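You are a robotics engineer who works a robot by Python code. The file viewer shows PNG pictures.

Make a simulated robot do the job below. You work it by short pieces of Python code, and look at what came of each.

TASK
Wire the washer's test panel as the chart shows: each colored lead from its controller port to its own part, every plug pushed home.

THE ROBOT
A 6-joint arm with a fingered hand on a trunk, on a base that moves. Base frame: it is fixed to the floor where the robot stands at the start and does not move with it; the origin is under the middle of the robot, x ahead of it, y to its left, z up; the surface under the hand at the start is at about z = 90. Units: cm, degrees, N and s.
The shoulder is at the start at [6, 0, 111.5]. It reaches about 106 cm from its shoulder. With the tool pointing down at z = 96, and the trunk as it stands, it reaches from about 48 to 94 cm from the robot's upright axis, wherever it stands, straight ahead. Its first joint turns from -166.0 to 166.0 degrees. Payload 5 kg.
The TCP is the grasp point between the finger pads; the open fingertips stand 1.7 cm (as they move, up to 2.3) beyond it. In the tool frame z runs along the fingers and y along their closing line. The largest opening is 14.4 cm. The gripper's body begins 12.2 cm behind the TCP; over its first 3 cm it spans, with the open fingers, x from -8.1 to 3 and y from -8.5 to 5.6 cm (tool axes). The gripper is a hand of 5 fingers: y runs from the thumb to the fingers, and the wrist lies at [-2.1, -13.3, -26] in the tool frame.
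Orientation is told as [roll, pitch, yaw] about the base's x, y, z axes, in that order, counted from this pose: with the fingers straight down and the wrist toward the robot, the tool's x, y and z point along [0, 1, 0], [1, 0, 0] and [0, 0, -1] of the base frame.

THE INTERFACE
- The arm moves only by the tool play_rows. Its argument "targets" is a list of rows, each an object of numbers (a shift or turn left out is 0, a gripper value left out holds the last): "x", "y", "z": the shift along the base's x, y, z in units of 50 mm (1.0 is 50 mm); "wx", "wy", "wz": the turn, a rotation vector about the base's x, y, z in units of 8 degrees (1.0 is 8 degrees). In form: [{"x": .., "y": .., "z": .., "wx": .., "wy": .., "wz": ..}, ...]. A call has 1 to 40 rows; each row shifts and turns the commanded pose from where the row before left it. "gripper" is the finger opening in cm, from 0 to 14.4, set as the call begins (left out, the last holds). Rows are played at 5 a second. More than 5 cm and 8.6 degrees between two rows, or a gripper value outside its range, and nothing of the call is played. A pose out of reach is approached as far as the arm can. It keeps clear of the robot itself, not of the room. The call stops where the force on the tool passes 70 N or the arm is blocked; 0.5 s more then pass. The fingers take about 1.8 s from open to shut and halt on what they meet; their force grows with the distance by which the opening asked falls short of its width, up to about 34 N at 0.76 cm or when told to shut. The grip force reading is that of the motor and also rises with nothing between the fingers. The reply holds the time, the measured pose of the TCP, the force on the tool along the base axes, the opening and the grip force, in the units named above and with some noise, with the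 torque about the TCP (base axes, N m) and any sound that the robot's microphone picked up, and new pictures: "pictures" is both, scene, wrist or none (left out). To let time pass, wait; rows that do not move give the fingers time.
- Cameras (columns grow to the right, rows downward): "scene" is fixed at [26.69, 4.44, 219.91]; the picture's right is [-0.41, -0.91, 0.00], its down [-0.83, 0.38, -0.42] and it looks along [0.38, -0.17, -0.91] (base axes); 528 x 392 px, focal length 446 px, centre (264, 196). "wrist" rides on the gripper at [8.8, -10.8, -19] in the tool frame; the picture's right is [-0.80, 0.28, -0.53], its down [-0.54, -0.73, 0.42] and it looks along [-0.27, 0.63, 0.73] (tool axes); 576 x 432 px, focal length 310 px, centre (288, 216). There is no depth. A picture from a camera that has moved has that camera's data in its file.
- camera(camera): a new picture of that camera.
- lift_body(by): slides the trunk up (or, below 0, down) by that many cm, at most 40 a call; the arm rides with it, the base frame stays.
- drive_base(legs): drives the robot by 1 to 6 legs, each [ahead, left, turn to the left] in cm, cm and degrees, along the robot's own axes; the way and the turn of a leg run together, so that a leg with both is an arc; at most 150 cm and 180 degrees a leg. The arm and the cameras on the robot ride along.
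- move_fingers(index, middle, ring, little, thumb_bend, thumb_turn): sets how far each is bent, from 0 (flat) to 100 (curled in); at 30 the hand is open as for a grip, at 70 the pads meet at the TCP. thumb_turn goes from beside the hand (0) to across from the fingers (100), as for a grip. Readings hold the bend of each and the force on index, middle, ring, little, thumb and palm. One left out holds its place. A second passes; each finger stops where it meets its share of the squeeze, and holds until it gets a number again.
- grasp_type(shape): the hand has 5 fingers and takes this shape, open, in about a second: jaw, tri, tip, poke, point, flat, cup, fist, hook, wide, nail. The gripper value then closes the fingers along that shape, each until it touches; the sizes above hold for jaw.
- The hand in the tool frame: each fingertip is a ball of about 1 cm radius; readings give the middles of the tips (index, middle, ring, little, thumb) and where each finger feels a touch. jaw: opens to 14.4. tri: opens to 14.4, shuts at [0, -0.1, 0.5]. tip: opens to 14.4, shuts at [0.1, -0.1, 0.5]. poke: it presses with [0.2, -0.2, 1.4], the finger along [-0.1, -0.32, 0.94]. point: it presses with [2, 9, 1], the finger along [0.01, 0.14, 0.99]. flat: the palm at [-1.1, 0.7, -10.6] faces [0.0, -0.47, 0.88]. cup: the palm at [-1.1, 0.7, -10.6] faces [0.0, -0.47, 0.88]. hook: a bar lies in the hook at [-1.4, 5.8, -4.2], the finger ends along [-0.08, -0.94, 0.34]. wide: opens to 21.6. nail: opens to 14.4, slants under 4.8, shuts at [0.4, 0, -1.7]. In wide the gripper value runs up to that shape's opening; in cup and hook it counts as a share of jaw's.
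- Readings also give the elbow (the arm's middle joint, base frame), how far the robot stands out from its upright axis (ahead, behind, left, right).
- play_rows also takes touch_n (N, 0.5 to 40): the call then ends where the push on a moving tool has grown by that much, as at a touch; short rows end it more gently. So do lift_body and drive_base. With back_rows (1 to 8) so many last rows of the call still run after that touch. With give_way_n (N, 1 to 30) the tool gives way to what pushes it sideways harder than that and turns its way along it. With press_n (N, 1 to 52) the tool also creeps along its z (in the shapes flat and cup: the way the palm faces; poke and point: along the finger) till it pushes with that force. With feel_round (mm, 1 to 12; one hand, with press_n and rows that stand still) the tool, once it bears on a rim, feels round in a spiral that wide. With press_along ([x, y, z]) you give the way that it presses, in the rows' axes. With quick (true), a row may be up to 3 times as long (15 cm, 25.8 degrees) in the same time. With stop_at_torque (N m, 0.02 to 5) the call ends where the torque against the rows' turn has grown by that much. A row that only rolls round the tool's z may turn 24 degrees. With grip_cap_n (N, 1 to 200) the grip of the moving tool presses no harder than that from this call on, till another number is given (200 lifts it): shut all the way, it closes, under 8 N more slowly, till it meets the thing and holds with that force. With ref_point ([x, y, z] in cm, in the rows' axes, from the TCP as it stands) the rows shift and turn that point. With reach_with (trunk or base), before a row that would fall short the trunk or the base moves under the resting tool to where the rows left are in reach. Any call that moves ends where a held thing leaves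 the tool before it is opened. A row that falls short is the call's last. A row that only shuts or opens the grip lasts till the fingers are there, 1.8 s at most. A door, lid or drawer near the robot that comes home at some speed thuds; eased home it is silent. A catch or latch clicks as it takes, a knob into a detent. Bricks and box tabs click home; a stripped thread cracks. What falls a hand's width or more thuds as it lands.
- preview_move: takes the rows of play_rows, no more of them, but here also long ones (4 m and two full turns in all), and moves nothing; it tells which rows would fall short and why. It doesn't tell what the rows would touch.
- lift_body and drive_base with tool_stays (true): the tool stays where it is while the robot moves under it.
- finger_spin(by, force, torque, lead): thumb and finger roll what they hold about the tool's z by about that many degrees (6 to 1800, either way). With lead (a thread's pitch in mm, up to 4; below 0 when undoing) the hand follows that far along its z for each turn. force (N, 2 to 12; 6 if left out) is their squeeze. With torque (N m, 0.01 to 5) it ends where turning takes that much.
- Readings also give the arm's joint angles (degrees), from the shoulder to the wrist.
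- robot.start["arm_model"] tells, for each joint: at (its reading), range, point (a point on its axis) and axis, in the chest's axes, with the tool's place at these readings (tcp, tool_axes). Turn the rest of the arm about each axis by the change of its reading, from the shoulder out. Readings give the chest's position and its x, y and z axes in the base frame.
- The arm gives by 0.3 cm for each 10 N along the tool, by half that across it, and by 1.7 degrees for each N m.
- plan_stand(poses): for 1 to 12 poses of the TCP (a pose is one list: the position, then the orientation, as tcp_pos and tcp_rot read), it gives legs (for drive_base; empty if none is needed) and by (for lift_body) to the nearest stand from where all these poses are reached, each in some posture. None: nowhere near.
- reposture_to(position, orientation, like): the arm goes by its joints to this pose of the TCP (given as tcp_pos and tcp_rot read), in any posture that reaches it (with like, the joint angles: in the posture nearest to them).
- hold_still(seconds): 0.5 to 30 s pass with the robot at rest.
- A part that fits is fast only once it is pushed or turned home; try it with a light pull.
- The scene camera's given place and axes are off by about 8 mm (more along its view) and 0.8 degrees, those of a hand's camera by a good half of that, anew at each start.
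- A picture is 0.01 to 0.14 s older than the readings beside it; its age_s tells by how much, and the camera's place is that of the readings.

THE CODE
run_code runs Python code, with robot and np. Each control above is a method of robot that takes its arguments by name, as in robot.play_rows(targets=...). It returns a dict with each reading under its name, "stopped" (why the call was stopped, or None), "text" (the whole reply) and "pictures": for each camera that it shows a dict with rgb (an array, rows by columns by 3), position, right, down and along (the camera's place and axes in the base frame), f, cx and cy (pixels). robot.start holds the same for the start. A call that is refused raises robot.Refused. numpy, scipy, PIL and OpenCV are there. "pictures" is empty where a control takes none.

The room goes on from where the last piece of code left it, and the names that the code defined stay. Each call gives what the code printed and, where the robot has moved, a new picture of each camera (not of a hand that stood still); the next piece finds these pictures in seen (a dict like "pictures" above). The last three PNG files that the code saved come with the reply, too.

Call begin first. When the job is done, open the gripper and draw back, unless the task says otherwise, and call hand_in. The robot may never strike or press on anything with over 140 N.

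Request:
begin()

```text
The code runs in /workdir/runs/start0.
time_s: 0.0
tcp_pos: [38.45, -50.48, 128.76]
tcp_rot: [0.0, 0.1, 0.0]
contact_force: [-0.4, 0.5, 0.7]
moment: [-0.02, 0.03, 0.0]
width: 14.35
grasp_force: 0.1
shape: jaw
bend: [30.0, 30.0, 30.0, 30.0, 30.0, 97.0]
finger forces: [0.0, 0.1, 0.1, 0.0, 0.0, 0.0]
fingertips: [[0.88, 8.14, 0.51], [-1.63, 8.26, 0.58], [-3.93, 8.32, -0.02], [-6.06, 7.98, -2.64], [0.03, -8.32, 0.27]]
joint angles: [69.9, 21.2, 0.0, 57.7, 1.1, 105.6, -100.7]
elbow: [11.59, -15.44, 143.02]
trunk travel left (down, up): [-52.4, 6.6]
robot x, y, heading: [-0.33, -0.29, 0.1]
stands out: [49.3, 31.9, 31.9, 59.4]
chest position: [-0.02, -0.16, 111.33]
chest axes: [[1.0, 0.0, -0.0003], [0.0, 1.0, 0.0011], [0.0003, -0.0011, 1.0]]
at 0 s; pictures: scene, wrist
```

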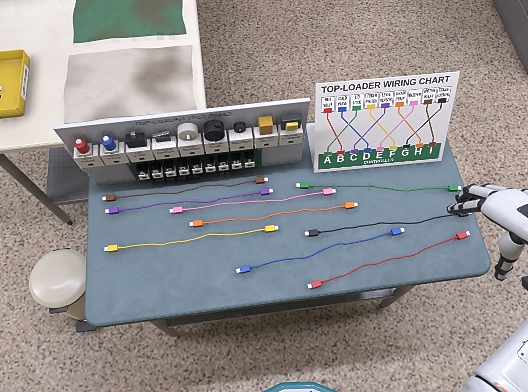

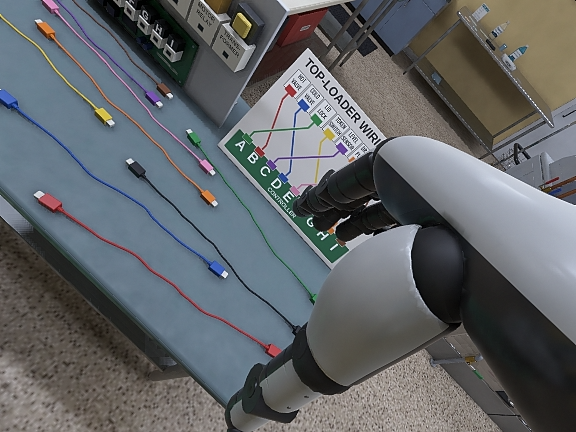

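```python
from PIL import Image
import cv2, json
s=robot.start
for k,v in s.items():
    if k not in('pictures','text'): print(k,v)
for c,p in s['pictures'].items():
    print(c,{k:v for k,v in p.items() if k!='rgb'})
def crop(rgb,box,sc,name):
    im=Image.fromarray(rgb).crop(box); im=im.resize((im.width*sc,im.height*sc),Image.LANCZOS); im.save(name)
sc=s['pictures']['scene']['rgb']
crop(sc,(305,60,470,180),7,'a.png')
crop(sc,(45,90,320,200),5,'b.png')
crop(sc,(70,160,500,330),3,'c.png')
```

```text
stopped None
time_s 0.0
tcp_pos [38.45, -50.48, 128.76]
tcp_rot [0.0, 0.1, 0.0]
contact_force [-0.4, 0.5, 0.7]
moment [-0.02, 0.03, 0.0]
width 14.35
grasp_force 0.1
shape jaw
bend [30.0, 30.0, 30.0, 30.0, 30.0, 97.0]
finger forces [0.0, 0.1, 0.1, 0.0, 0.0, 0.0]
fingertips [[0.88, 8.14, 0.51], [-1.63, 8.26, 0.58], [-3.93, 8.32, -0.02], [-6.06, 7.98, -2.64], [0.03, -8.32, 0.27]]
joint angles [69.9, 21.2, 0.0, 57.7, 1.1, 105.6, -100.7]
elbow [11.59, -15.44, 143.02]
trunk travel left (down, up) [-52.4, 6.6]
robot x, y, heading [-0.33, -0.29, 0.1]
stands out [49.3, 31.9, 31.9, 59.4]
chest position [-0.02, -0.16, 111.33]
chest axes [[1.0, 0.0, -0.0003], [0.0, 1.0, 0.0011], [0.0003, -0.0011, 1.0]]
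arm_model {'at': [69.94, 21.17, 0.0, 57.72, 1.11, 105.55, -100.68], 'range': [[-164.0, 164.0], [-84.0, 118.0], [0.0, 0.0], [2.0, 147.0], [-164.0, 164.0], [-164.0, 164.0], [-172.0, 172.0]], 'point': [[5.97, 0.1, -17.14], [5.97, 0.12, 0.03], [7.28, -3.47, 9.93], [11.59, -15.28, 31.62], [15.75, -26.66, 38.0], [25.14, -52.37, 43.4], [29.35, -52.38, 37.81]], 'axis': [[0.0003, -0.0011, -1.0], [0.9393, 0.343, -0.0001], [0.0, 0.0, 0.0], [0.9393, 0.343, -0.0001], [0.3365, -0.9215, 0.1937], [0.9804, -0.1609, 0.1133], [0.6022, -0.0012, -0.7983]], 'slides': [False, False, False, False, False, False, False], 'tcp': [38.49, -50.28, 17.39], 'tool_axes': [[0.0006, 1.0, -0.001], [1.0, -0.0006, 0.0005], [0.0005, -0.001, -1.0]]}
scene {'position': array([ 26.69,   4.44, 219.91]), 'right': array([-0.4126, -0.9109,  0.    ]), 'down': array([-0.8285,  0.3753, -0.4157]), 'along': array([ 0.3786, -0.1715, -0.9095]), 'f': 446.2, 'cx': 264.0, 'cy': 196.0, 'age_s': 0.105}
wrist {'position': array([ 27.74, -41.79, 147.5 ]), 'right': array([ 0.2837, -0.797 ,  0.5333]), 'down': array([-0.7249, -0.5422, -0.4247]), 'along': array([ 0.6277, -0.266 , -0.7316]), 'f': 310.1, 'cx': 288.0, 'cy': 216.0, 'age_s': 0.138}
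at 0 s; pictures: a.png, b.png, c.png
```

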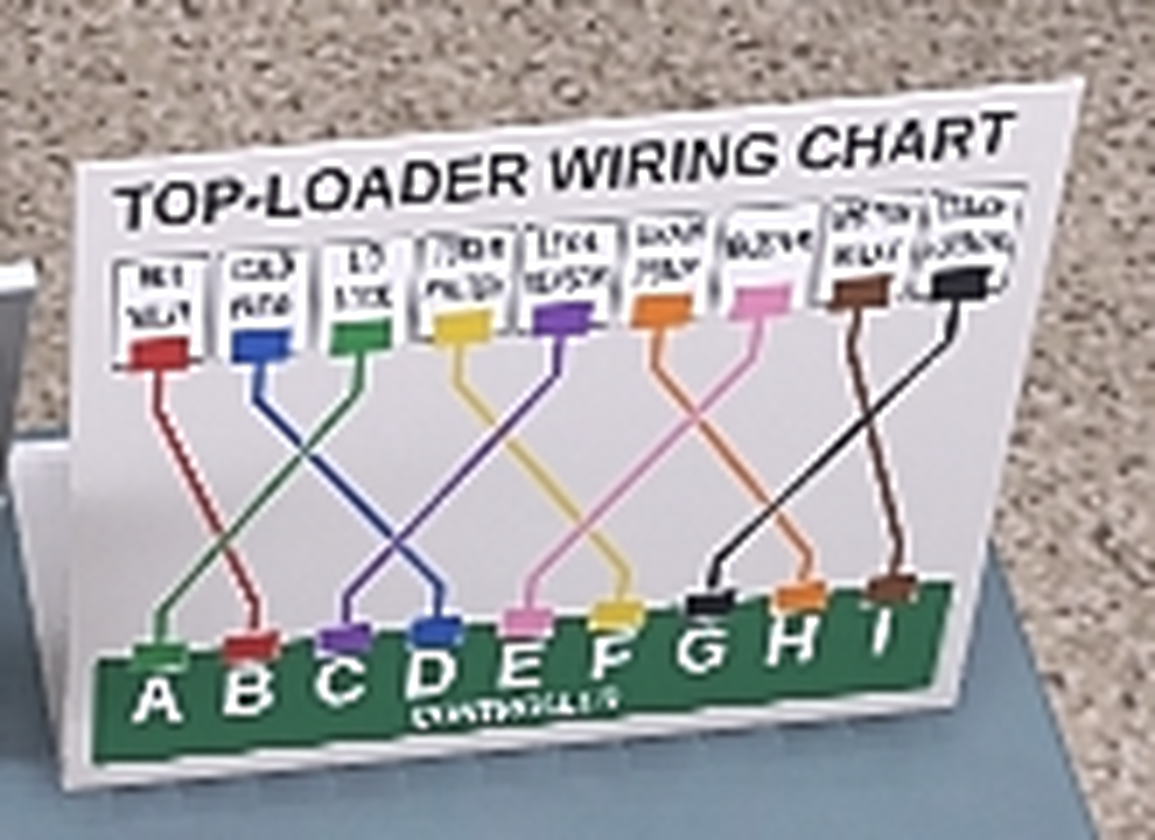

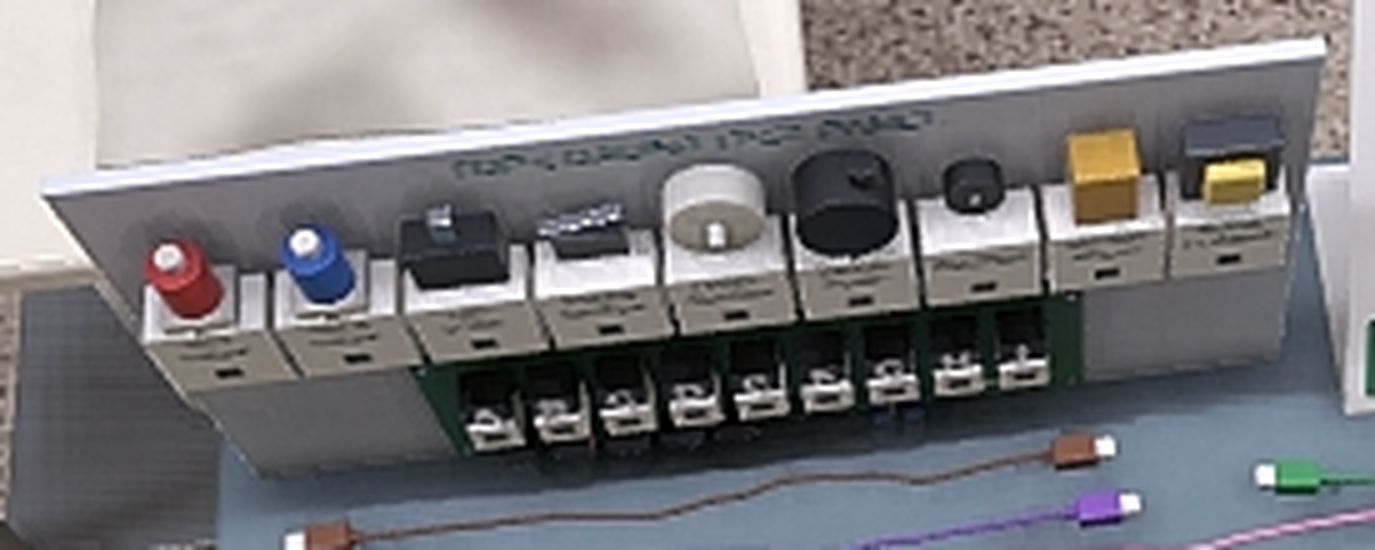

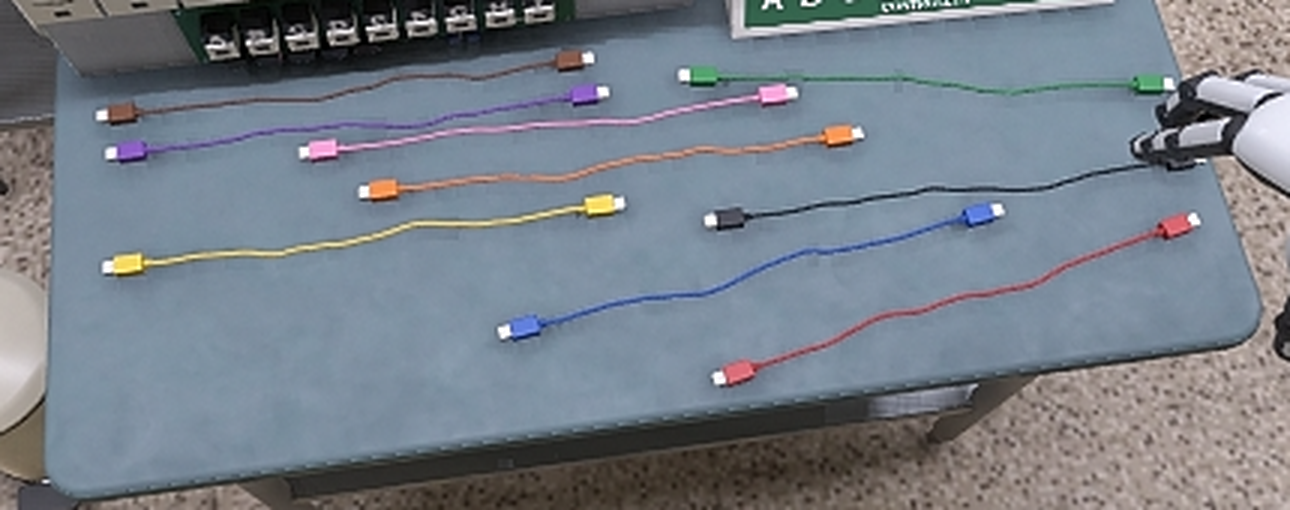

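```python
from scipy.spatial.transform import Rotation as Rot
np.set_printoptions(precision=2,suppress=True,linewidth=160)
def ray(p,u,v):
    d=np.array(p['along'])+np.array(p['right'])*(u-p['cx'])/p['f']+np.array(p['down'])*(v-p['cy'])/p['f']
    return np.array(p['position'],float),d/np.linalg.norm(d)
def onz(p,u,v,z):
    o,d=ray(p,u,v); return o+d*(z-o[2])/d[2]
def proj(p,X):
    d=np.array(X,float)-p['position']; z=d@p['along']
    return np.stack([p['cx']+p['f']*(d@p['right'])/z,p['cy']+p['f']*(d@p['down'])/z],-1)
def tri(obs):
    A=np.zeros((3,3));b=np.zeros(3)
    for p,u,v in obs:
        o,d=ray(p,u,v);M=np.eye(3)-np.outer(d,d);A+=M;b+=M@o
    X=np.linalg.solve(A,b)
    return X,[np.round(proj(p,X)-[u,v],1) for p,u,v in obs]
S0=s['pictures']['scene'];W0=s['pictures']['wrist']
pl={'brown':[(120,113),(572,61)],'purple':[(130,152),(587,95)],'pink':[(322,150),(775,95)],'orange':[(382,190),(838,136)],'yellow':[(127,264),(601,206)],'green':[(701,76),(1150,84)],'black':[(728,219),(1180,160)],'blue':[(523,328),(980,214)],'red':[(737,374),(1177,226)]}
for k,v in pl.items():
    P=[onz(S0,70+a/3,160+b/3,90.5) for a,b in v]
    print(k,P,np.linalg.norm(P[0]-P[1]))
for n,(u,v) in dict(FL=(86,326),FR=(492,272),BL=(89,178),BR=(447,145),panelL=(97,185),panelR=(301,162),chartL=(314,172),chartR=(441,160)).items():
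    print(n,onz(S0,u,v,90))
print(tri([(S0,70+737/3,160+374/3),(W0,50,203)]))
print(tri([(S0,70+572/3,160+61/3),(W0,163,89)]))
print(tri([(S0,70+980/3,160+214/3),(W0,216,269)]))
print(tri([(S0,45+1228/5,90+258/5),(W0,226,56)]))
crop(W0['rgb'],(100,0,340,200),5,'a.png')
```

```text
brown [array([100.26,  24.94,  90.5 ]), array([ 86.09, -21.28,  90.5 ])] 48.338946884022135
purple [array([95.48, 25.25, 90.5 ]), array([ 81.73, -21.08,  90.5 ])] 48.31965143156441
pink [array([87.39,  6.85, 90.5 ]), array([ 73.45, -39.36,  90.5 ])] 48.27365872508427
orange [array([80.6 ,  2.72, 90.5 ]), array([ 66.49, -43.18,  90.5 ])] 48.02018072326949
yellow [array([83.74, 29.01, 90.5 ]), array([ 69.66, -17.17,  90.5 ])] 48.275664282565316
green [array([ 78.73, -33.17,  90.5 ]), array([ 58.02, -76.58,  90.5 ])] 48.09461927693098
black [array([ 63.  , -28.42,  90.5 ]), array([ 49.35, -74.39,  90.5 ])] 47.9493321402393
blue [array([61.18, -4.78, 90.5 ]), array([ 52.82, -52.22,  90.5 ])] 48.1691718522992
red [array([ 48.37, -21.96,  90.5 ]), array([ 43.4 , -69.87,  90.5 ])] 48.1675225878692
FL [64.73 42.41 90.  ]
FR [ 30.22 -71.5   90.  ]
BL [110.2   29.27  90.  ]
BR [ 72.52 -84.18  90.  ]
panelL [106.64  27.58  90.  ]
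panelR [ 87.   -36.35  90.  ]
chartL [ 81.89 -38.58  90.  ]
chartR [ 68.48 -79.07  90.  ]
(array([ 49.42, -22.54,  89.73]), [array([-0.2, -3.4]), array([-6.4,  3.1])])
(array([ 86.03, -21.44,  91.45]), [array([ 0.5, -1.3]), array([-2.1,  0.3])])
(array([ 52.64, -51.39,  93.63]), [array([ 0.8, -2. ]), array([-3.4,  1. ])])
(array([ 85.55, -30.88, 109.33]), [array([ 0.7, -1.2]), array([-2. ,  0.1])])
at 0 s; pictures: a.png
```

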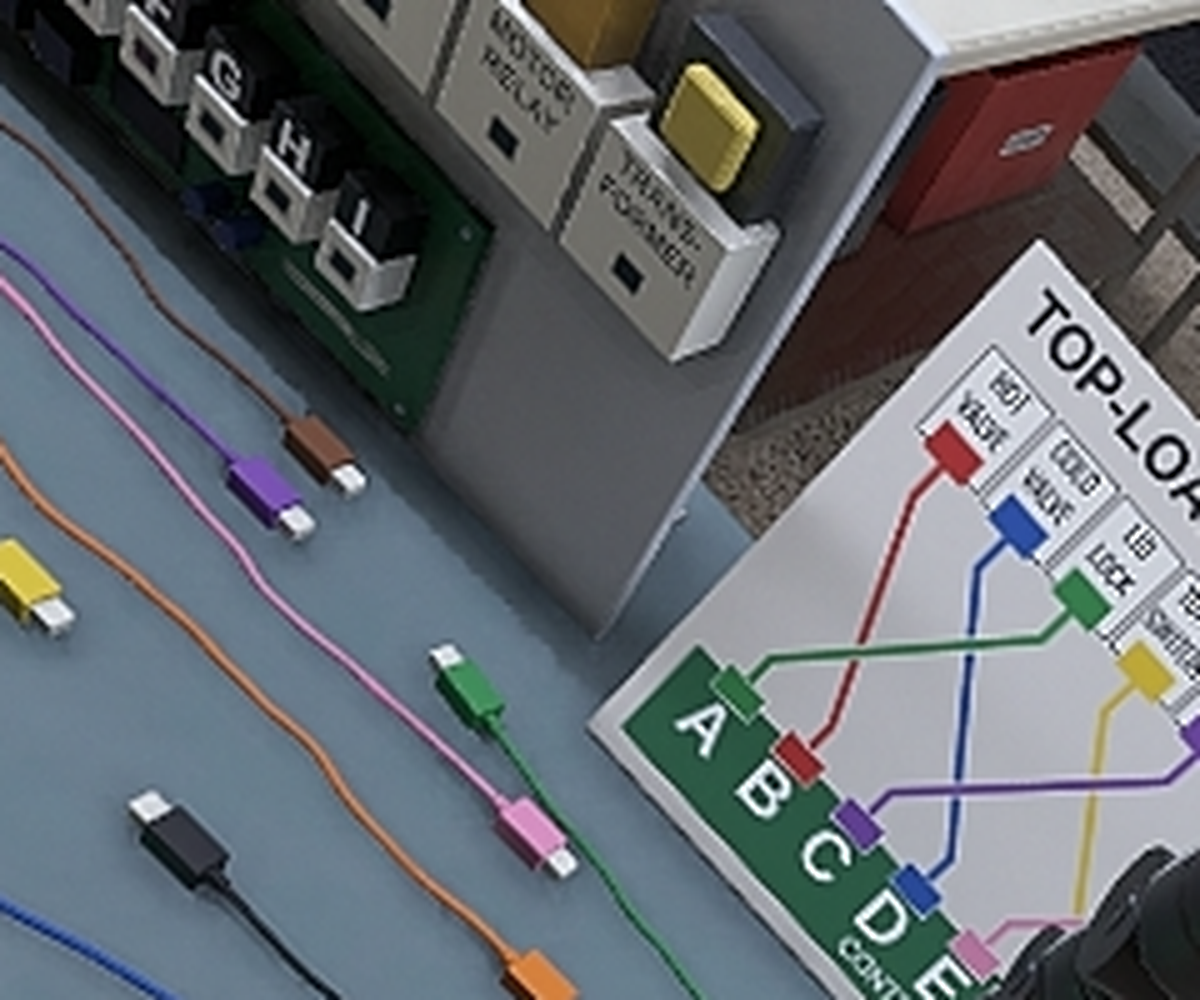

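```python
import time,pickle
R0=np.array([[0,1,0],[1,0,0],[0,0,-1.]]).T
def rpy2R(r): return Rot.from_euler('xyz',r,degrees=True).as_matrix()@R0
def R2rpy(R): return Rot.from_matrix(R@R0.T).as_euler('xyz',degrees=True)
last=dict(s)
def upd(r):
    global last
    last=r; return r
def pose(r=None):
    r=r or last
    return np.array(r['tcp_pos'],float),rpy2R(r['tcp_rot'])
def show(r,keys=('stopped','time_s','tcp_pos','tcp_rot','contact_force','width','grasp_force','joint angles')):
    print({k:r.get(k) for k in keys})
r=upd(robot.grasp_type(shape='tip')); print(r['text'])
for g in (6,4,2,0.5):
    r=upd(robot.play_rows(targets=[{'gripper':g}]*2,pictures='both')); print(g,r['width'],r['bend'],r['fingertips'],r['tcp_pos'],r['tcp_rot'])
    if g==2: Image.fromarray(r['pictures']['wrist']['rgb']).save('a.png')
r=upd(robot.play_rows(targets=[{'gripper':6}]*2))
r=upd(robot.grasp_type(shape='nail'))
for g in (6,4,3,2,0.5):
    r=upd(robot.play_rows(targets=[{'gripper':g}]*2,pictures='both')); print(g,r['width'],r['bend'],r['fingertips'])
    if g==2: Image.fromarray(r['pictures']['wrist']['rgb']).save('b.png')
print(r.keys())
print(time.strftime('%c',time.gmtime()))
```

```text
time_s: 0.9
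tcp_pos: [38.42, -50.49, 128.8]
tcp_rot: [0.0, 0.1, -0.1]
contact_force: [0.2, 0.5, 0.6]
moment: [0.0, 0.01, -0.02]
width: 14.0
grasp_force: 0.0
shape: tip
bend: [32.0, 90.0, 94.0, 92.0, 31.0, 97.0]
finger forces: [0.1, 0.0, 0.1, 0.0, 0.0, 0.0]
fingertips: [[0.16, 7.54, 0.62], [-1.28, -0.5, -6.07], [-3.62, -0.95, -7.54], [-5.17, -1.27, -7.91], [0.03, -8.32, 0.27]]
joint angles: [70.0, 21.2, 0.0, 57.7, 1.1, 105.6, -100.6]
elbow: [11.59, -15.44, 143.02]
trunk travel left (down, up): [-52.4, 6.6]
robot x, y, heading: [-0.33, -0.29, 0.1]
stands out: [47.5, 31.9, 31.9, 59.4]
chest position: [-0.02, -0.16, 111.33]
chest axes: [[1.0, 0.0, -0.0002], [0.0, 1.0, 0.0011], [0.0002, -0.0011, 1.0]]
Traceback (most recent call last):
  File "code3", line 17, in <module>
    r=upd(robot.play_rows(targets=[{'gripper':g}]*2,pictures='both')); print(g,r['width'],r['bend'],r['fingertips'],r['tcp_pos'],r['tcp_rot'])
          ~~~~~~~~~~~~~~~^^^^^^^^^^^^^^^^^^^^^^^^^^^^^^^^^^^^^^^^^^^
Refused: a row must be an object with the names that the interface gives
at 1 s; pictures: scene, wrist
```

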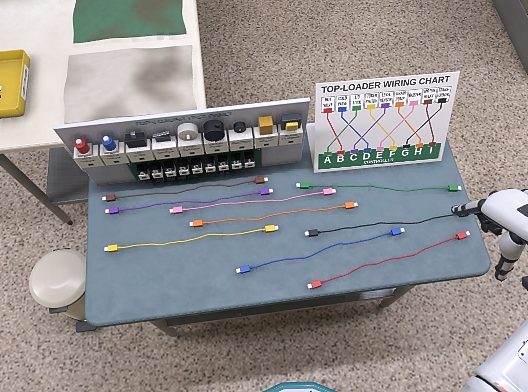

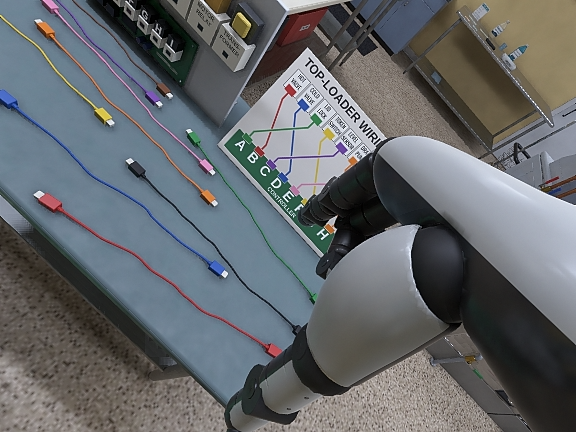

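```python
import inspect
try: print(inspect.signature(robot.play_rows), robot.play_rows.__doc__)
except Exception as e: print(e)
for g in (6,4,2,0.5):
    r=upd(robot.play_rows(targets=[{'x':0}]*4,gripper=g,pictures='both')); print(g,r['width'],r['bend'],r['fingertips'],r['tcp_pos'],r['tcp_rot'])
    if g==2: Image.fromarray(r['pictures']['wrist']['rgb']).save('a.png')
r=upd(robot.grasp_type(shape='nail'))
for g in (6,4,3,2,0.5):
    r=upd(robot.play_rows(targets=[{'x':0}]*4,gripper=g,pictures='both')); print(g,r['width'],r['bend'],r['fingertips'])
    if g==2: Image.fromarray(r['pictures']['wrist']['rgb']).save('b.png')
print(r.keys())
```

```text
(**given) None
6 5.81 [53.0, 93.0, 95.0, 96.0, 54.0, 100.0] [[0.12, 4.01, 0.57], [-1.32, -0.46, -6.73], [-3.51, -1.04, -7.92], [-5.24, -1.28, -8.73], [0.0, -4.07, 0.37]] [38.42, -50.51, 128.83] [0.0, 0.1, 0.0]
4 4.0 [58.0, 93.0, 95.0, 96.0, 58.0, 100.0] [[-0.01, 2.98, 0.56], [-1.22, -0.48, -6.64], [-3.53, -1.03, -7.82], [-5.24, -1.28, -8.73], [0.03, -3.17, 0.36]] [38.42, -50.52, 128.8] [0.0, 0.1, 0.0]
2 1.71 [64.0, 93.0, 95.0, 96.0, 65.0, 100.0] [[0.07, 1.86, 0.61], [-1.22, -0.48, -6.64], [-3.48, -1.11, -7.99], [-5.24, -1.28, -8.73], [0.01, -2.2, 0.51]] [38.42, -50.52, 128.8] [0.0, 0.1, 0.0]
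0.5 0.39 [67.0, 93.0, 95.0, 96.0, 69.0, 100.0] [[0.1, 1.2, 0.61], [-1.22, -0.48, -6.64], [-3.48, -1.11, -7.99], [-5.24, -1.28, -8.73], [0.02, -1.32, 0.41]] [38.42, -50.52, 128.8] [0.0, 0.1, 0.0]
6 6.0 [57.0, 93.0, 95.0, 96.0, 48.0, 100.0] [[-0.07, 4.02, -0.58], [-1.27, -0.52, -6.66], [-3.49, -1.03, -7.73], [-5.24, -1.28, -8.73], [0.05, -4.07, -0.73]]
4 4.07 [70.0, 93.0, 95.0, 96.0, 48.0, 100.0] [[0.24, 3.07, -1.63], [-1.27, -0.52, -6.66], [-3.49, -1.03, -7.73], [-5.24, -1.28, -8.73], [0.2, -3.25, -1.83]]
3 2.86 [71.0, 93.0, 95.0, 96.0, 48.0, 100.0] [[0.28, 2.51, -1.66], [-1.24, -0.58, -6.71], [-3.55, -0.97, -7.99], [-5.24, -1.28, -8.73], [0.31, -2.57, -1.74]]
2 1.94 [72.0, 93.0, 95.0, 96.0, 49.0, 100.0] [[0.39, 1.99, -1.61], [-1.21, -0.49, -6.69], [-3.54, -0.95, -7.76], [-5.02, -1.2, -8.85], [0.27, -2.19, -1.73]]
0.5 0.48 [74.0, 93.0, 95.0, 96.0, 54.0, 100.0] [[0.46, 1.35, -1.64], [-1.23, -0.6, -6.65], [-3.54, -0.95, -7.76], [-5.23, -1.23, -8.83], [0.28, -1.42, -1.81]]
dict_keys(['stopped', 'text', 'time_s', 'tcp_pos', 'tcp_rot', 'contact_force', 'mean force', 'moment', 'width', 'grasp_force', 'shape', 'bend', 'finger forces', 'fingertips', 'joint angles', 'elbow', "joints allow a turn about the tool's z of", 'trunk travel left (down, up)', 'robot x, y, heading', 'stands out', 'chest position', 'chest axes', 'pictures'])
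at 18 s; pictures: scene, wrist, a.png, b.png
```

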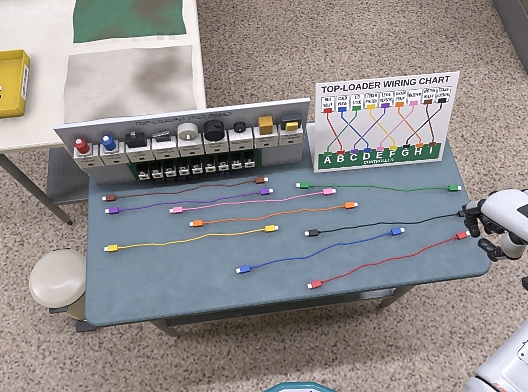

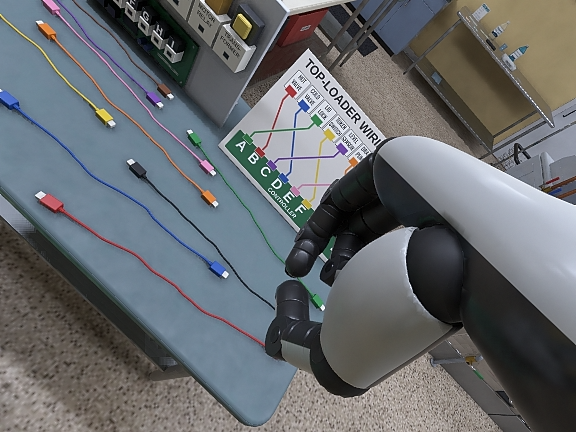

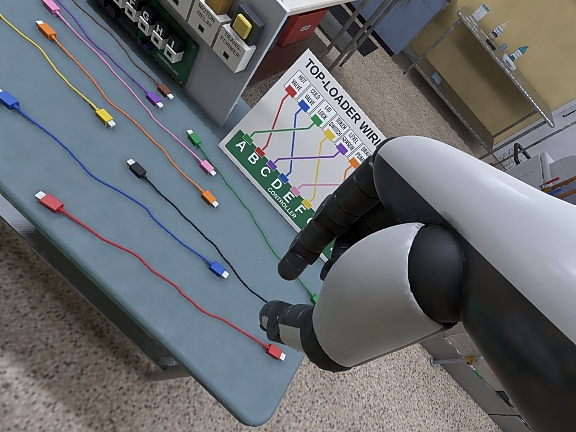

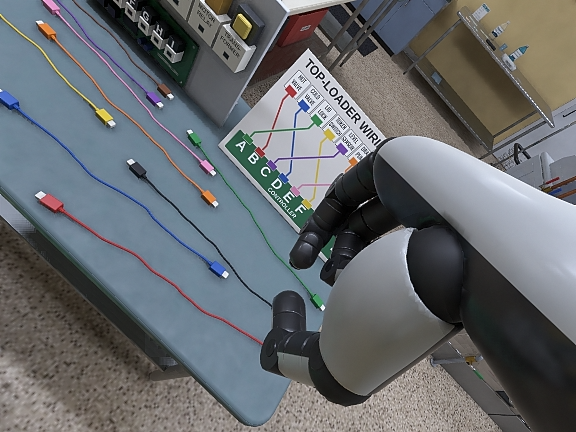

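```python
print(r['text'])
AM=s['arm_model']
def fk(q,chest=None,axes=None):
    chest=np.array(last['chest position'] if chest is None else chest,float); A=np.array(last['chest axes'] if axes is None else axes,float).T
    R=np.eye(3);t=np.zeros(3);pts=[]
    for i in range(7):
        p=np.array(AM['point'][i]);a=np.array(AM['axis'][i])
        pts.append(R@p+t)
        if np.linalg.norm(a)<.5: continue
        Ri=Rot.from_rotvec(a/np.linalg.norm(a)*np.radians(q[i]-AM['at'][i])).as_matrix()
        t=t+R@(p-Ri@p);R=R@Ri
    P=R@np.array(AM['tcp'])+t; Rt=R@np.array(AM['tool_axes']).T
    return chest+A@P,A@Rt,np.array([chest+A@x for x in pts])
from scipy.optimize import least_squares
idx=[0,1,3,4,5,6]
lo=np.array([AM['range'][i][0] for i in idx]);hi=np.array([AM['range'][i][1] for i in idx])
def ik(P,R,q0=None,chest=None,axes=None):
    q0=np.array(last['joint angles'] if q0 is None else q0,float)
    def f(x):
        q=np.zeros(7);q[idx]=x
        p,Rr,_=fk(q,chest,axes)
        return np.r_[p-P,30*Rot.from_matrix(Rr@R.T).as_rotvec()]
    o=least_squares(f,np.clip(q0[idx],lo+.1,hi-.1),bounds=(lo,hi),max_nfev=60)
    q=np.zeros(7);q[idx]=o.x
    return q,np.linalg.norm(o.fun)
ang=np.radians(-17.0)
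nv=np.array([np.cos(ang),np.sin(ang),0]);lv=np.array([-np.sin(ang),np.cos(ang),0]);up=np.array([0,0,1.])
def W(n,l,z): return n*nv+l*lv+z*up
def T(P): P=np.array(P);return np.stack([P@nv,P@lv,P[...,2]],-1)
def Rg(psi,t,roll=0):
    # psi: heading of plug from the panel normal (deg, + to left); t: tilt of fingers toward the plug's nose
    a=np.radians(psi);h=nv*np.cos(a)+lv*np.sin(a);t=np.radians(t)
    x=h*np.cos(t)+up*np.sin(t);z=h*np.sin(t)-up*np.cos(t);y=np.cross(z,x)
    return Rot.from_rotvec(h*np.radians(roll)).as_matrix()@np.array([x,y,z]).T
P,R,pts=fk(last['joint angles']);print(P,R2rpy(R));print((pts-P)@R)
for k,v in pl.items():
    print(k,[T(onz(S0,70+a/3,160+b/3,90.5)) for a,b in v])
for n,(u,v) in dict(FL=(86,326),FR=(492,272),BL=(89,178),BR=(447,145),panelL=(97,185),panelR=(301,162),chartL=(314,172),chartR=(441,160)).items():
    print(n,T(onz(S0,u,v,90)))
print(T([85.55,-30.88,109.33]))
for l in (-5,25,55):
  for z in (100,109):
    q,e=ik(W(86,l,z),Rg(0,40),[20,40,0,60,0,80,-100]);print(l,z,q,round(e,2),T(fk(q)[2][[3,5,6]]).ravel())
```

```text
time_s: 17.9
tcp_pos: [38.42, -50.52, 128.8]
tcp_rot: [0.0, 0.1, 0.0]
contact_force: [0.7, 0.3, -0.7]
mean force: [-0.2, -0.2, -0.14]
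moment: [-0.01, -0.04, 0.0]
width: 0.48
grasp_force: 0.1
shape: nail
bend: [74.0, 93.0, 95.0, 96.0, 54.0, 100.0]
finger forces: [0.1, 0.0, 0.0, 0.0, 0.0, 0.0]
fingertips: [[0.46, 1.35, -1.64], [-1.23, -0.6, -6.65], [-3.54, -0.95, -7.76], [-5.23, -1.23, -8.83], [0.28, -1.42, -1.81]]
joint angles: [70.0, 21.0, 0.0, 57.8, 1.0, 105.8, -100.7]
elbow: [11.42, -15.7, 143.1]
joints allow a turn about the tool's z of: [150.0, -30.0]
trunk travel left (down, up): [-52.4, 6.6]
robot x, y, heading: [-0.33, -0.29, 0.1]
stands out: [45.9, 31.9, 31.9, 59.3]
chest position: [-0.02, -0.16, 111.33]
chest axes: [[1.0, 0.0, -0.0003], [0.0, 1.0, 0.0011], [0.0003, -0.0011, 1.0]]
[ 38.37 -50.33 128.76] [ 0.12  0.02 -0.07]
[[ 50.18 -32.48  34.69]
 [ 50.22 -32.48  17.52]
 [ 46.66 -31.18   7.6 ]
 [ 34.93 -26.89 -14.14]
 [ 23.57 -22.73 -20.55]
 [ -2.12 -13.34 -26.01]
 [ -2.13  -9.13 -20.42]]
brown [array([88.59, 53.16, 90.5 ]), array([88.55,  4.82, 90.5 ])]
purple [array([83.92, 52.06, 90.5 ]), array([84.32,  3.74, 90.5 ])]
pink [array([81.57, 32.1 , 90.5 ]), array([ 81.75, -16.17,  90.5 ])]
orange [array([76.28, 26.17, 90.5 ]), array([ 76.2 , -21.85,  90.5 ])]
yellow [array([71.6 , 52.22, 90.5 ]), array([71.63,  3.95, 90.5 ])]
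green [array([84.99, -8.7 , 90.5 ]), array([ 77.87, -56.27,  90.5 ])]
black [array([68.56, -8.76, 90.5 ]), array([ 68.94, -56.71,  90.5 ])]
blue [array([59.91, 13.32, 90.5 ]), array([ 65.78, -34.49,  90.5 ])]
red [array([52.67, -6.86, 90.5 ]), array([ 61.93, -54.13,  90.5 ])]
FL [49.51 59.48 90.  ]
FR [ 49.81 -59.54  90.  ]
BL [96.82 60.21 90.  ]
BR [ 93.96 -59.29  90.  ]
panelL [93.92 57.55 90.  ]
panelR [93.83 -9.33 90.  ]
chartL [ 89.59 -12.95  90.  ]
chartR [ 88.61 -55.6   90.  ]
[ 90.84  -4.52 109.33]
-5 100 [ 10.89  38.77   0.    82.45 128.15 -53.25 -12.33] 0.0 [ 30.76   4.38 136.48  67.66   8.34 118.56  71.24   4.13 114.28]
-5 109 [ 10.88  33.23   0.    78.04 -73.76  58.86 126.02] 0.0 [ 28.23   4.11 138.8   67.65   8.34 127.56  71.24   4.13 123.28]
25 100 [-13.6   56.8    0.    51.1  149.32 -84.88  -2.38] 0.0 [ 33.02  17.86 127.45  67.66  38.34 118.56  71.24  34.13 114.28]
25 109 [-13.61  53.62   0.    44.09 -80.59  92.58 116.86] 0.0 [ 32.21  17.38 129.19  67.65  38.34 127.55  71.24  34.13 123.28]
55 100 [-29.5   79.64   0.    11.77 156.11 -96.3   -1.08] 10.44 [ 30.14  27.45 113.87  58.43  57.27 116.77  63.16  54.25 112.6 ]
55 109 [-29.66  73.93   0.    11.77 -84.2   99.63 114.87] 11.23 [ 29.77  27.21 117.38  57.65  56.75 124.35  62.52  53.77 120.31]
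at 18 s; pictures: none, as the robot has not moved
```

```python
r=upd(robot.grasp_type(shape='tip'))
r=upd(robot.play_rows(targets=[{'x':0}]*3,gripper=4))
r=upd(robot.drive_base(legs=[[16,18,0]])); print(r['text'])
print({k:v for k,v in r['pictures']['scene'].items() if k!='rgb'})
```

```text
time_s: 23.3
tcp_pos: [54.53, -32.31, 128.74]
tcp_rot: [0.0, 0.1, -0.1]
contact_force: [1.5, -0.2, 0.1]
moment: [0.0, 0.0, 0.0]
width: 3.95
grasp_force: 0.2
shape: tip
bend: [58.0, 93.0, 95.0, 96.0, 59.0, 100.0]
finger forces: [0.0, 0.1, 0.1, 0.1, 0.1, 0.0]
fingertips: [[-0.06, 3.03, 0.62], [-1.2, -0.48, -6.75], [-3.54, -0.95, -7.76], [-5.17, -1.08, -8.81], [0.02, -3.18, 0.44]]
joint angles: [69.9, 21.0, 0.0, 57.9, 1.0, 105.7, -100.6]
elbow: [27.63, 2.83, 142.88]
trunk travel left (down, up): [-52.4, 6.6]
robot x, y, heading: [16.03, 18.14, 0.1]
stands out: [45.1, 31.9, 31.9, 59.3]
chest position: [16.0, 17.93, 111.53]
chest axes: [[1.0, -0.0013, -0.0003], [0.0013, 1.0, 0.001], [0.0003, -0.001, 1.0]]
{'position': array([ 26.69,   4.44, 219.91]), 'right': array([-0.41, -0.91,  0.  ]), 'down': array([-0.83,  0.38, -0.42]), 'along': array([ 0.38, -0.17, -0.91]), 'f': 446.2, 'cx': 264.0, 'cy': 196.0, 'age_s': 0.109}
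at 23 s; pictures: scene, wrist
```

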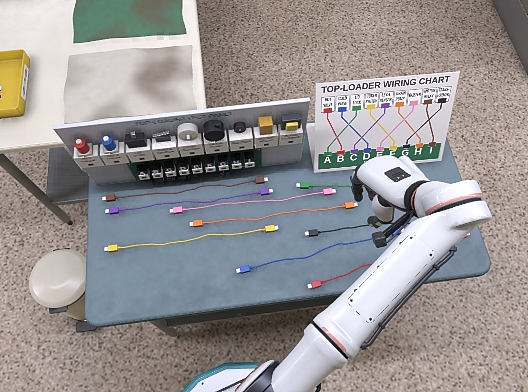

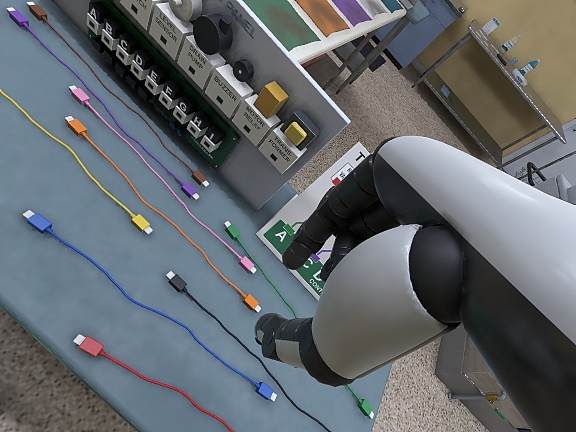

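```python
from scipy.spatial.transform import Slerp
def path(P0,Ra,P1,Rb,step=3.0,astep=7.0):
    dv=Rot.from_matrix(Rb@Ra.T).as_rotvec()
    N=max(1,int(np.ceil(max(np.linalg.norm(P1-P0)/step,np.degrees(np.linalg.norm(dv))/astep))))
    return [(P0+(P1-P0)*i/N,Rot.from_rotvec(dv*i/N).as_matrix()@Ra) for i in range(1,N+1)]
def simpath(wps,q=None,verbose=True,chest=None):
    q=np.array(last['joint angles'] if q is None else q);P,R,_=fk(q,chest);out=[]
    for P1,R1 in wps:
        em=0;mn5=999;jump=0
        for p,rr in path(P,R,P1,R1):
            q2,e=ik(p,rr,q,chest);jump=max(jump,np.abs(q2-q).max());q=q2;em=max(em,e);mn5=min(mn5,abs(q[5]))
        P,R=P1,R1
        if verbose: print(T(P1),'q',np.round(q[idx]),'err',round(em,2),'min|q5|',round(mn5),'jump',round(jump))
        out.append((q,em))
    return out
for (n,l) in [(70,20),(80,52),(55,-7),(60,-30)]:
    print('--',n,l)
    simpath([(W(n,l,115),Rg(90,40)),(W(n,l,92),Rg(90,40)),(W(n,l,100),Rg(45,40)),(W(n,l,100),Rg(0,40)),(W(n,l,100),Rg(-45,40)),(W(n,l,92),Rg(-90,40)),(W(n,l,92),Rg(-135,40)),(W(n,l,92),Rg(-180,40))])
```

```text
-- 70 20
[ 70.  20. 115.] q [ 45.   6. 108.  40.  70. -62.] err 0.0 min|q5| 70 jump 5
[70. 20. 92.] q [ 45.  26. 118.  65.  57. -94.] err 0.0 min|q5| 57 jump 4
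[ 70.  20. 100.] q [  30.   -2.  141.  146.   15. -105.] err 0.0 min|q5| 15 jump 23
[ 70.  20. 100.] q [  2.   5. 133. 117. -55.  13.] err 8.29 min|q5| 3 jump 109
[ 70.  20. 100.] q [ -3.  27. 102. 164. -99.  39.] err 0.1 min|q5| 62 jump 8
[70. 20. 92.] q [  3.  40. 100. 164. -89.  66.] err 15.11 min|q5| 89 jump 5
[70. 20. 92.] q [  9.  37. 107. 164. -69.  93.] err 29.65 min|q5| 69 jump 5
[70. 20. 92.] q [ 10.  27. 117. 164. -33. 138.] err 36.77 min|q5| 33 jump 8
-- 80 52
[ 80.  52. 115.] q [  6.  14.  98.  42.  35. -20.] err 0.0 min|q5| 35 jump 5
[80. 52. 92.] q [  6.  33. 107. 101.  28. -82.] err 0.0 min|q5| 26 jump 9
[ 80.  52. 100.] q [-14.  20. 113. 100. -31.  -6.] err 4.85 min|q5| 4 jump 104
[ 80.  52. 100.] q [-25.  38.  83. 149. -86.  16.] err 0.0 min|q5| 39 jump 9
[ 80.  52. 100.] q [ -24.   50.   69.  164. -107.   48.] err 11.61 min|q5| 94 jump 9
[80. 52. 92.] q [-20.  53.  76. 164. -88.  77.] err 27.2 min|q5| 88 jump 4
[80. 52. 92.] q [-18.  43.  90. 164. -54. 118.] err 38.6 min|q5| 54 jump 7
[80. 52. 92.] q [-15.  32. 102. 164. -16. 171.] err 39.61 min|q5| 16 jump 8
-- 55 -7
[ 55.  -7. 115.] q [ 79.  19.  90.  17. 106. -92.] err 0.0 min|q5| 106 jump 5
[55. -7. 92.] q [  79.   37.  100.   30.   84. -105.] err 0.0 min|q5| 84 jump 3
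[ 55.  -7. 100.] q [ 81.   6. 132.  67.  51. -82.] err 0.0 min|q5| 51 jump 6
[ 55.  -7. 100.] q [  63.  -10.  147.  164.    9. -113.] err 2.81 min|q5| 9 jump 34
[ 55.  -7. 100.] q [ 30.   4. 134. 131. -68.  22.] err 7.29 min|q5| 4 jump 112
[55. -7. 92.] q [ 30.  33. 107. 164. -93.  51.] err 2.38 min|q5| 73 jump 6
[55. -7. 92.] q [ 38.  36. 109. 164. -83.  73.] err 18.46 min|q5| 83 jump 3
[55. -7. 92.] q [ 44.  32. 115. 164. -59. 102.] err 31.6 min|q5| 59 jump 5
-- 60 -30
[ 60. -30. 115.] q [ 84.  67.  12.   3. 135. -88.] err 3.55 min|q5| 110 jump 14
[ 60. -30.  92.] q [ 84.  84.  12.   8. 122. -93.] err 2.98 min|q5| 122 jump 2
[ 60. -30. 100.] q [ 86.  83.   2.  14. 106. -49.] err 10.65 min|q5| 106 jump 10
[ 60. -30. 100.] q [ 76.  76.   2. -16.  94.   8.] err 20.89 min|q5| 94 jump 11
[ 60. -30. 100.] q [ 53.  79.   2. -85. 118.  74.] err 21.85 min|q5| 95 jump 12
[ 60. -30.  92.] q [  49.   90.    2. -108.  144.  100.] err 16.65 min|q5| 122 jump 6
[ 60. -30.  92.] q [  53.   80.   19. -106.  164.  119.] err 5.18 min|q5| 150 jump 11
[ 60. -30.  92.] q [ 63.  76.  22. -74. 164. 160.] err 12.54 min|q5| 164 jump 6
at 23 s; pictures: none, as the robot has not moved
```

```python
def scan(chest,pts,psis,t=40):
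    for (n,l,z) in pts:
        q=np.array([40,20,0,90,20,70,-90.]);out=[]
        q,e=ik(W(n,l,z),Rg(90,t),q,chest)
        pp=90
        for psi in psis:
            for a in np.linspace(pp,psi,5)[1:]:
                q,e=ik(W(n,l,z),Rg(a,t),q,chest)
            pp=psi
            out.append(f"{psi}:"+str(np.round(q[idx]).astype(int).tolist()).replace(' ','')+('!%.0f'%e if e>.1 else ''))
        print((n,l,z),' '.join(out))
for ch in (W(10,22,95),W(10,22,80),W(10,22,68)):
    print(T(ch))
    scan(ch,[(80,52,92),(60,20,92),(55,-7,92),(86,24,100),(86,53,109),(86,-4,109)],[90,45,0,-45,-90,-135])
```

```text
[10. 22. 95.]
(80, 52, 92) 90:[6,18,102,57,30,-34] 45:[-13,13,109,-77,34,134] 0:[-25,33,79,-82,93,136] -45:[-23,64,27,-117,164,101]!3 -90:[-16,58,35,-89,164,143]!14 -135:[-2,59,32,-55,164,172]!18
(60, 20, 92) 90:[53,-3,127,43,70,-77] 45:[36,-28,147,40,19,-4]!1 0:[-3,-21,144,-82,65,144] -45:[-8,7,116,-79,109,152] -90:[3,29,86,-83,149,148] -135:[17,37,73,-71,164,165]!3
(55, -7, 92) 90:[79,23,94,21,99,-95] 45:[81,-3,127,53,55,-65] 0:[57,-22,144,128,-11,-63] -45:[30,-5,130,140,-75,10] -90:[31,15,110,164,-103,45]!6 -135:[38,20,110,164,-96,70]!22
(86, 24, 100) 90:[35,26,78,36,66,-46] 45:[21,7,104,-6,19,51] 0:[2,16,92,-75,69,125] -45:[-2,49,41,-102,138,107] -90:[3,53,36,-109,164,118]!12 -135:[14,52,35,-70,164,167]!19
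(86, 53, 109) 90:[6,22,72,21,51,-5] 45:[-11,15,81,-52,50,93] 0:[-22,43,39,-90,115,99] -45:[-22,58,18,-127,164,86]!11 -90:[-16,50,31,-99,164,134]!23 -135:[-1,50,29,-56,164,172]!27
(86, -4, 109) 90:[56,60,12,16,110,-50]!3 45:[50,21,74,21,49,-4] 0:[33,15,82,-53,51,94] -45:[22,43,40,-91,116,100] -90:[22,57,19,-127,164,88]!11 -135:[28,49,32,-98,164,135]!23
[10. 22. 80.]
(80, 52, 92) 90:[6,11,89,27,45,-9] 45:[-13,6,95,-56,48,101] 0:[-25,29,64,-87,109,113] -45:[-24,51,32,-123,164,94]!7 -90:[-17,46,40,-94,164,139]!19 -135:[-1,46,37,-55,164,172]!23
(60, 20, 92) 90:[53,-11,113,29,85,-62] 45:[36,-37,132,9,40,19] 0:[-3,-29,127,-76,81,116] -45:[-8,0,102,-93,131,125] -90:[3,16,84,-102,164,127]!5 -135:[16,21,77,-72,164,166]!11
(55, -7, 92) 90:[79,18,80,12,116,-89] 45:[81,-10,113,34,68,-45] 0:[57,-29,128,-24,35,65] -45:[30,-13,115,-80,90,122] -90:[30,15,84,-101,145,118] -135:[40,24,74,-97,164,134]!9
(86, 24, 100) 90:[35,27,56,22,83,-33] 45:[21,5,85,-12,43,44] 0:[2,15,73,-73,84,102] -45:[-2,53,14,-133,164,65]!3 -90:[2,43,37,-116,164,109]!17 -135:[13,41,38,-71,164,166]!25
(86, 53, 109) 90:[6,31,37,3,78,2] 45:[-11,21,52,-49,74,69] 0:[-23,48,12,-102,128,74]!4 -45:[-24,51,15,-136,164,76]!16 -90:[-18,42,31,-108,164,125]!29 -135:[-1,40,29,-56,164,172]!33
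(86, -4, 109) 90:[57,50,12,18,109,-42]!8 45:[50,29,40,3,76,3] 0:[33,20,53,-50,75,70] -45:[21,48,12,-103,129,74]!4 -90:[21,50,16,-136,164,77]!16 -135:[27,41,32,-107,164,127]!29
[10. 22. 68.]
(80, 52, 92) 90:[6,13,70,13,62,0] 45:[-13,7,77,-51,63,82] 0:[-25,36,36,-100,128,85] -45:[-24,45,29,-129,164,85]!11 -90:[-18,38,40,-100,164,134]!24 -135:[-1,38,37,-55,164,172]!28
(60, 20, 92) 90:[53,-10,96,21,98,-54] 45:[36,-34,114,-1,58,21] 0:[-3,-27,109,-77,94,97] -45:[-8,1,85,-116,155,93] -90:[3,8,81,-108,164,119]!12 -135:[16,13,75,-73,164,166]!18
(55, -7, 92) 90:[79,20,60,4,134,-85] 45:[81,-10,96,23,82,-36] 0:[57,-27,110,-25,54,53] -45:[30,-12,98,-84,104,103] -90:[31,13,71,-123,164,89]!2 -135:[39,16,72,-103,164,127]!15
(86, 24, 100) 90:[35,43,12,8,108,-24]!1 45:[21,10,61,-18,65,37] 0:[2,23,44,-78,103,79] -45:[-3,47,12,-135,160,61]!7 -90:[1,39,33,-126,164,99]!21 -135:[13,34,36,-74,164,165]!31
(86, 53, 109) 90:[6,38,12,-4,92,6]!5 45:[-11,36,12,-55,98,49]!3 0:[-23,42,12,-101,122,73]!9 -45:[-25,47,12,-143,163,68]!20 -90:[-20,39,27,-121,164,114]!34 -135:[-1,35,27,-56,164,172]!39
(86, -4, 109) 90:[58,44,12,22,106,-35]!13 45:[50,38,12,-5,92,6]!4 0:[33,36,12,-57,99,49]!3 -45:[21,42,12,-102,124,72]!9 -90:[19,47,12,-144,164,68]!20 -135:[25,38,28,-120,164,115]!34
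at 23 s; pictures: none, as the robot has not moved
```

```python
def mkrows(seq,P,R):
    rows=[]
    for p,rr in seq:
        d=(p-P)/5;w=np.degrees(Rot.from_matrix(rr@R.T).as_rotvec())/8
        rows.append(dict(x=float(d[0]),y=float(d[1]),z=float(d[2]),wx=float(w[0]),wy=float(w[1]),wz=float(w[2])));P,R=p,rr
    return rows
def armclear(q):
    pts=T(fk(q)[2]);m=99
    for a,b in ((1,3),(3,5),(5,6)):
        for f in np.linspace(0,1,8):
            p=pts[a]*(1-f)+pts[b]*f
            d=np.hypot(max(0,49.5-p[0]),max(0,p[2]-90))
            d2=np.linalg.norm([max(0,90-p[0]),max(0,p[2]-126),max(0,p[1]-58)])
            m=min(m,d,d2)
    return m
def check(seq):
    q=np.array(last['joint angles'],float);em=0;mc=99;jump=0;m5=999
    for p,rr in seq:
        q2,e=ik(p,rr,q);jump=max(jump,np.abs(q2-q).max());q=q2;em=max(em,e);mc=min(mc,armclear(q));m5=min(m5,abs(q[5]))
    return dict(err=round(em,2),clear=round(mc,1),jump=round(jump),m5=round(m5),q=np.round(q[idx]))
def go(wps,step=3.0,astep=6.0,settle=1,chk=True,**kw):
    if isinstance(wps,tuple): wps=[wps]
    P,R=pose();seq=[];p0,r0=P,R
    for p1,r1 in wps:
        r1=r0 if r1 is None else r1; p1=p0 if p1 is None else np.array(p1,float)
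        seq+=path(p0,r0,p1,r1,step,astep);p0,r0=p1,r1
    if chk and (len(seq)>3):
        c=check(seq)
        if c['err']>0.3 or c['clear']<8 or c['jump']>35: raise RuntimeError(f'path check failed {c}')
    rows=mkrows(seq,P,R)+[{'x':0}]*settle
    pic=kw.pop('pictures',None)
    while rows:
        part,rows=rows[:40],rows[40:]
        k=dict(kw)
        if pic and not rows: k['pictures']=pic
        r=upd(robot.play_rows(targets=part,**k))
        if r['stopped']:
            print('STOPPED',r['stopped']);break
    return r
def err(P,R):
    p,rr=pose();return np.r_[T(p-P),np.degrees(T(Rot.from_matrix(rr@R.T).as_rotvec()))]
def st(r=None):
    r=r or last
    print('t',r['time_s'],'TCP',T(r['tcp_pos']),'F',T(r.get('mean force',r['contact_force'])),'w',r['width'],'gf',r['grasp_force'],'q',np.round(np.array(r['joint angles'])[idx]),'stop',r['stopped'])
P,R=W(68,12,112),Rg(90,35)
r=go((P,R));st();print(err(P,R))
r=upd(robot.lift_body(by=-25,tool_stays=True));st();print(err(P,R),r['chest position'],r['stands out'])
```

```text
t 26.8 TCP [ 68.07  11.9  111.89] F [ 0.28 -0.23  0.9 ] w 3.95 gf 0.0 q [ 53.   9. 106.  35.  73. -71.] stop None
[ 0.07 -0.1  -0.11 -0.1   0.1   0.  ]
t 30.9 TCP [ 68.1   11.96 111.92] F [-0.23  0.77  0.5 ] w 3.95 gf 0.1 q [ 53.   7.  72.  15. 102. -54.] stop None
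[ 0.1  -0.04 -0.08 -0.2   0.1  -0.1 ] [16.09, 17.92, 86.5] [58.5, 31.9, 31.9, 44.2]
at 31 s; pictures: scene, wrist
```

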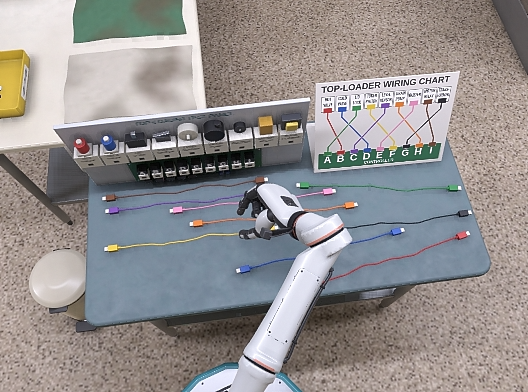

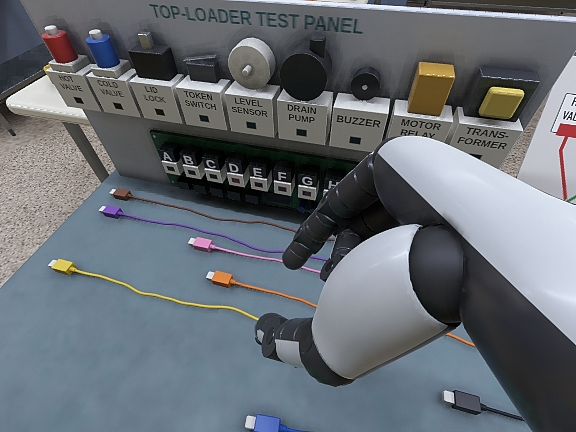

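```python
views=[]
def snap(name=None):
    r=upd(robot.play_rows(targets=[{'x':0}]*2,pictures='wrist'))
    p=dict(r['pictures']['wrist']);p['P'],p['R']=pose(r);p['tips']=np.array(r['fingertips'])
    if name: Image.fromarray(p['rgb']).save(name)
    return p
views.append(snap())
for i,(n,l,z,psi,t) in enumerate([(70,-5,108,70,30),(68,-22,108,50,30),(72,-2,106,45,35),(76,12,104,60,40),(76,12,104,20,40),(78,25,104,0,40)]):
    try:
        go((W(n,l,z),Rg(psi,t)));st()
        views.append(snap(f'v{i}.png' if i in(1,3,5) else None))
    except RuntimeError as e: print(i,e)
```

```text
t 33.7 TCP [ 69.98  -5.13 107.96] F [-0.16 -0.15  0.2 ] w 3.95 gf 0.0 q [ 63.  15.  67.  14.  90. -45.] stop None
t 36.0 TCP [ 67.99 -21.95 108.05] F [-1.26  0.03 -0.3 ] w 3.95 gf 0.1 q [ 73.  26.  51.  10.  86. -32.] stop None
t 39.0 TCP [ 71.79  -1.97 106.04] F [ 0.12 -0.07  0.5 ] w 3.94 gf 0.0 q [56. -0. 90. 15. 58. -9.] stop None
t 41.2 TCP [ 75.99  12.02 103.92] F [-0.32 -0.31 -0.7 ] w 3.94 gf 0.1 q [ 45.  -1.  95.  26.  56. -17.] stop None
t 43.6 TCP [ 75.94  12.05 104.16] F [-0.01 -0.32 -0.3 ] w 3.94 gf 0.1 q [ 25. -10. 105. -40.  45.  79.] stop None
t 45.7 TCP [ 78.24  24.74 103.91] F [-0.11  0.7   0.6 ] w 3.94 gf 0.1 q [ -2.   2.  93. -76.  83. 111.] stop None
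at 47 s; pictures: scene, wrist, v1.png, v3.png, v5.png
```

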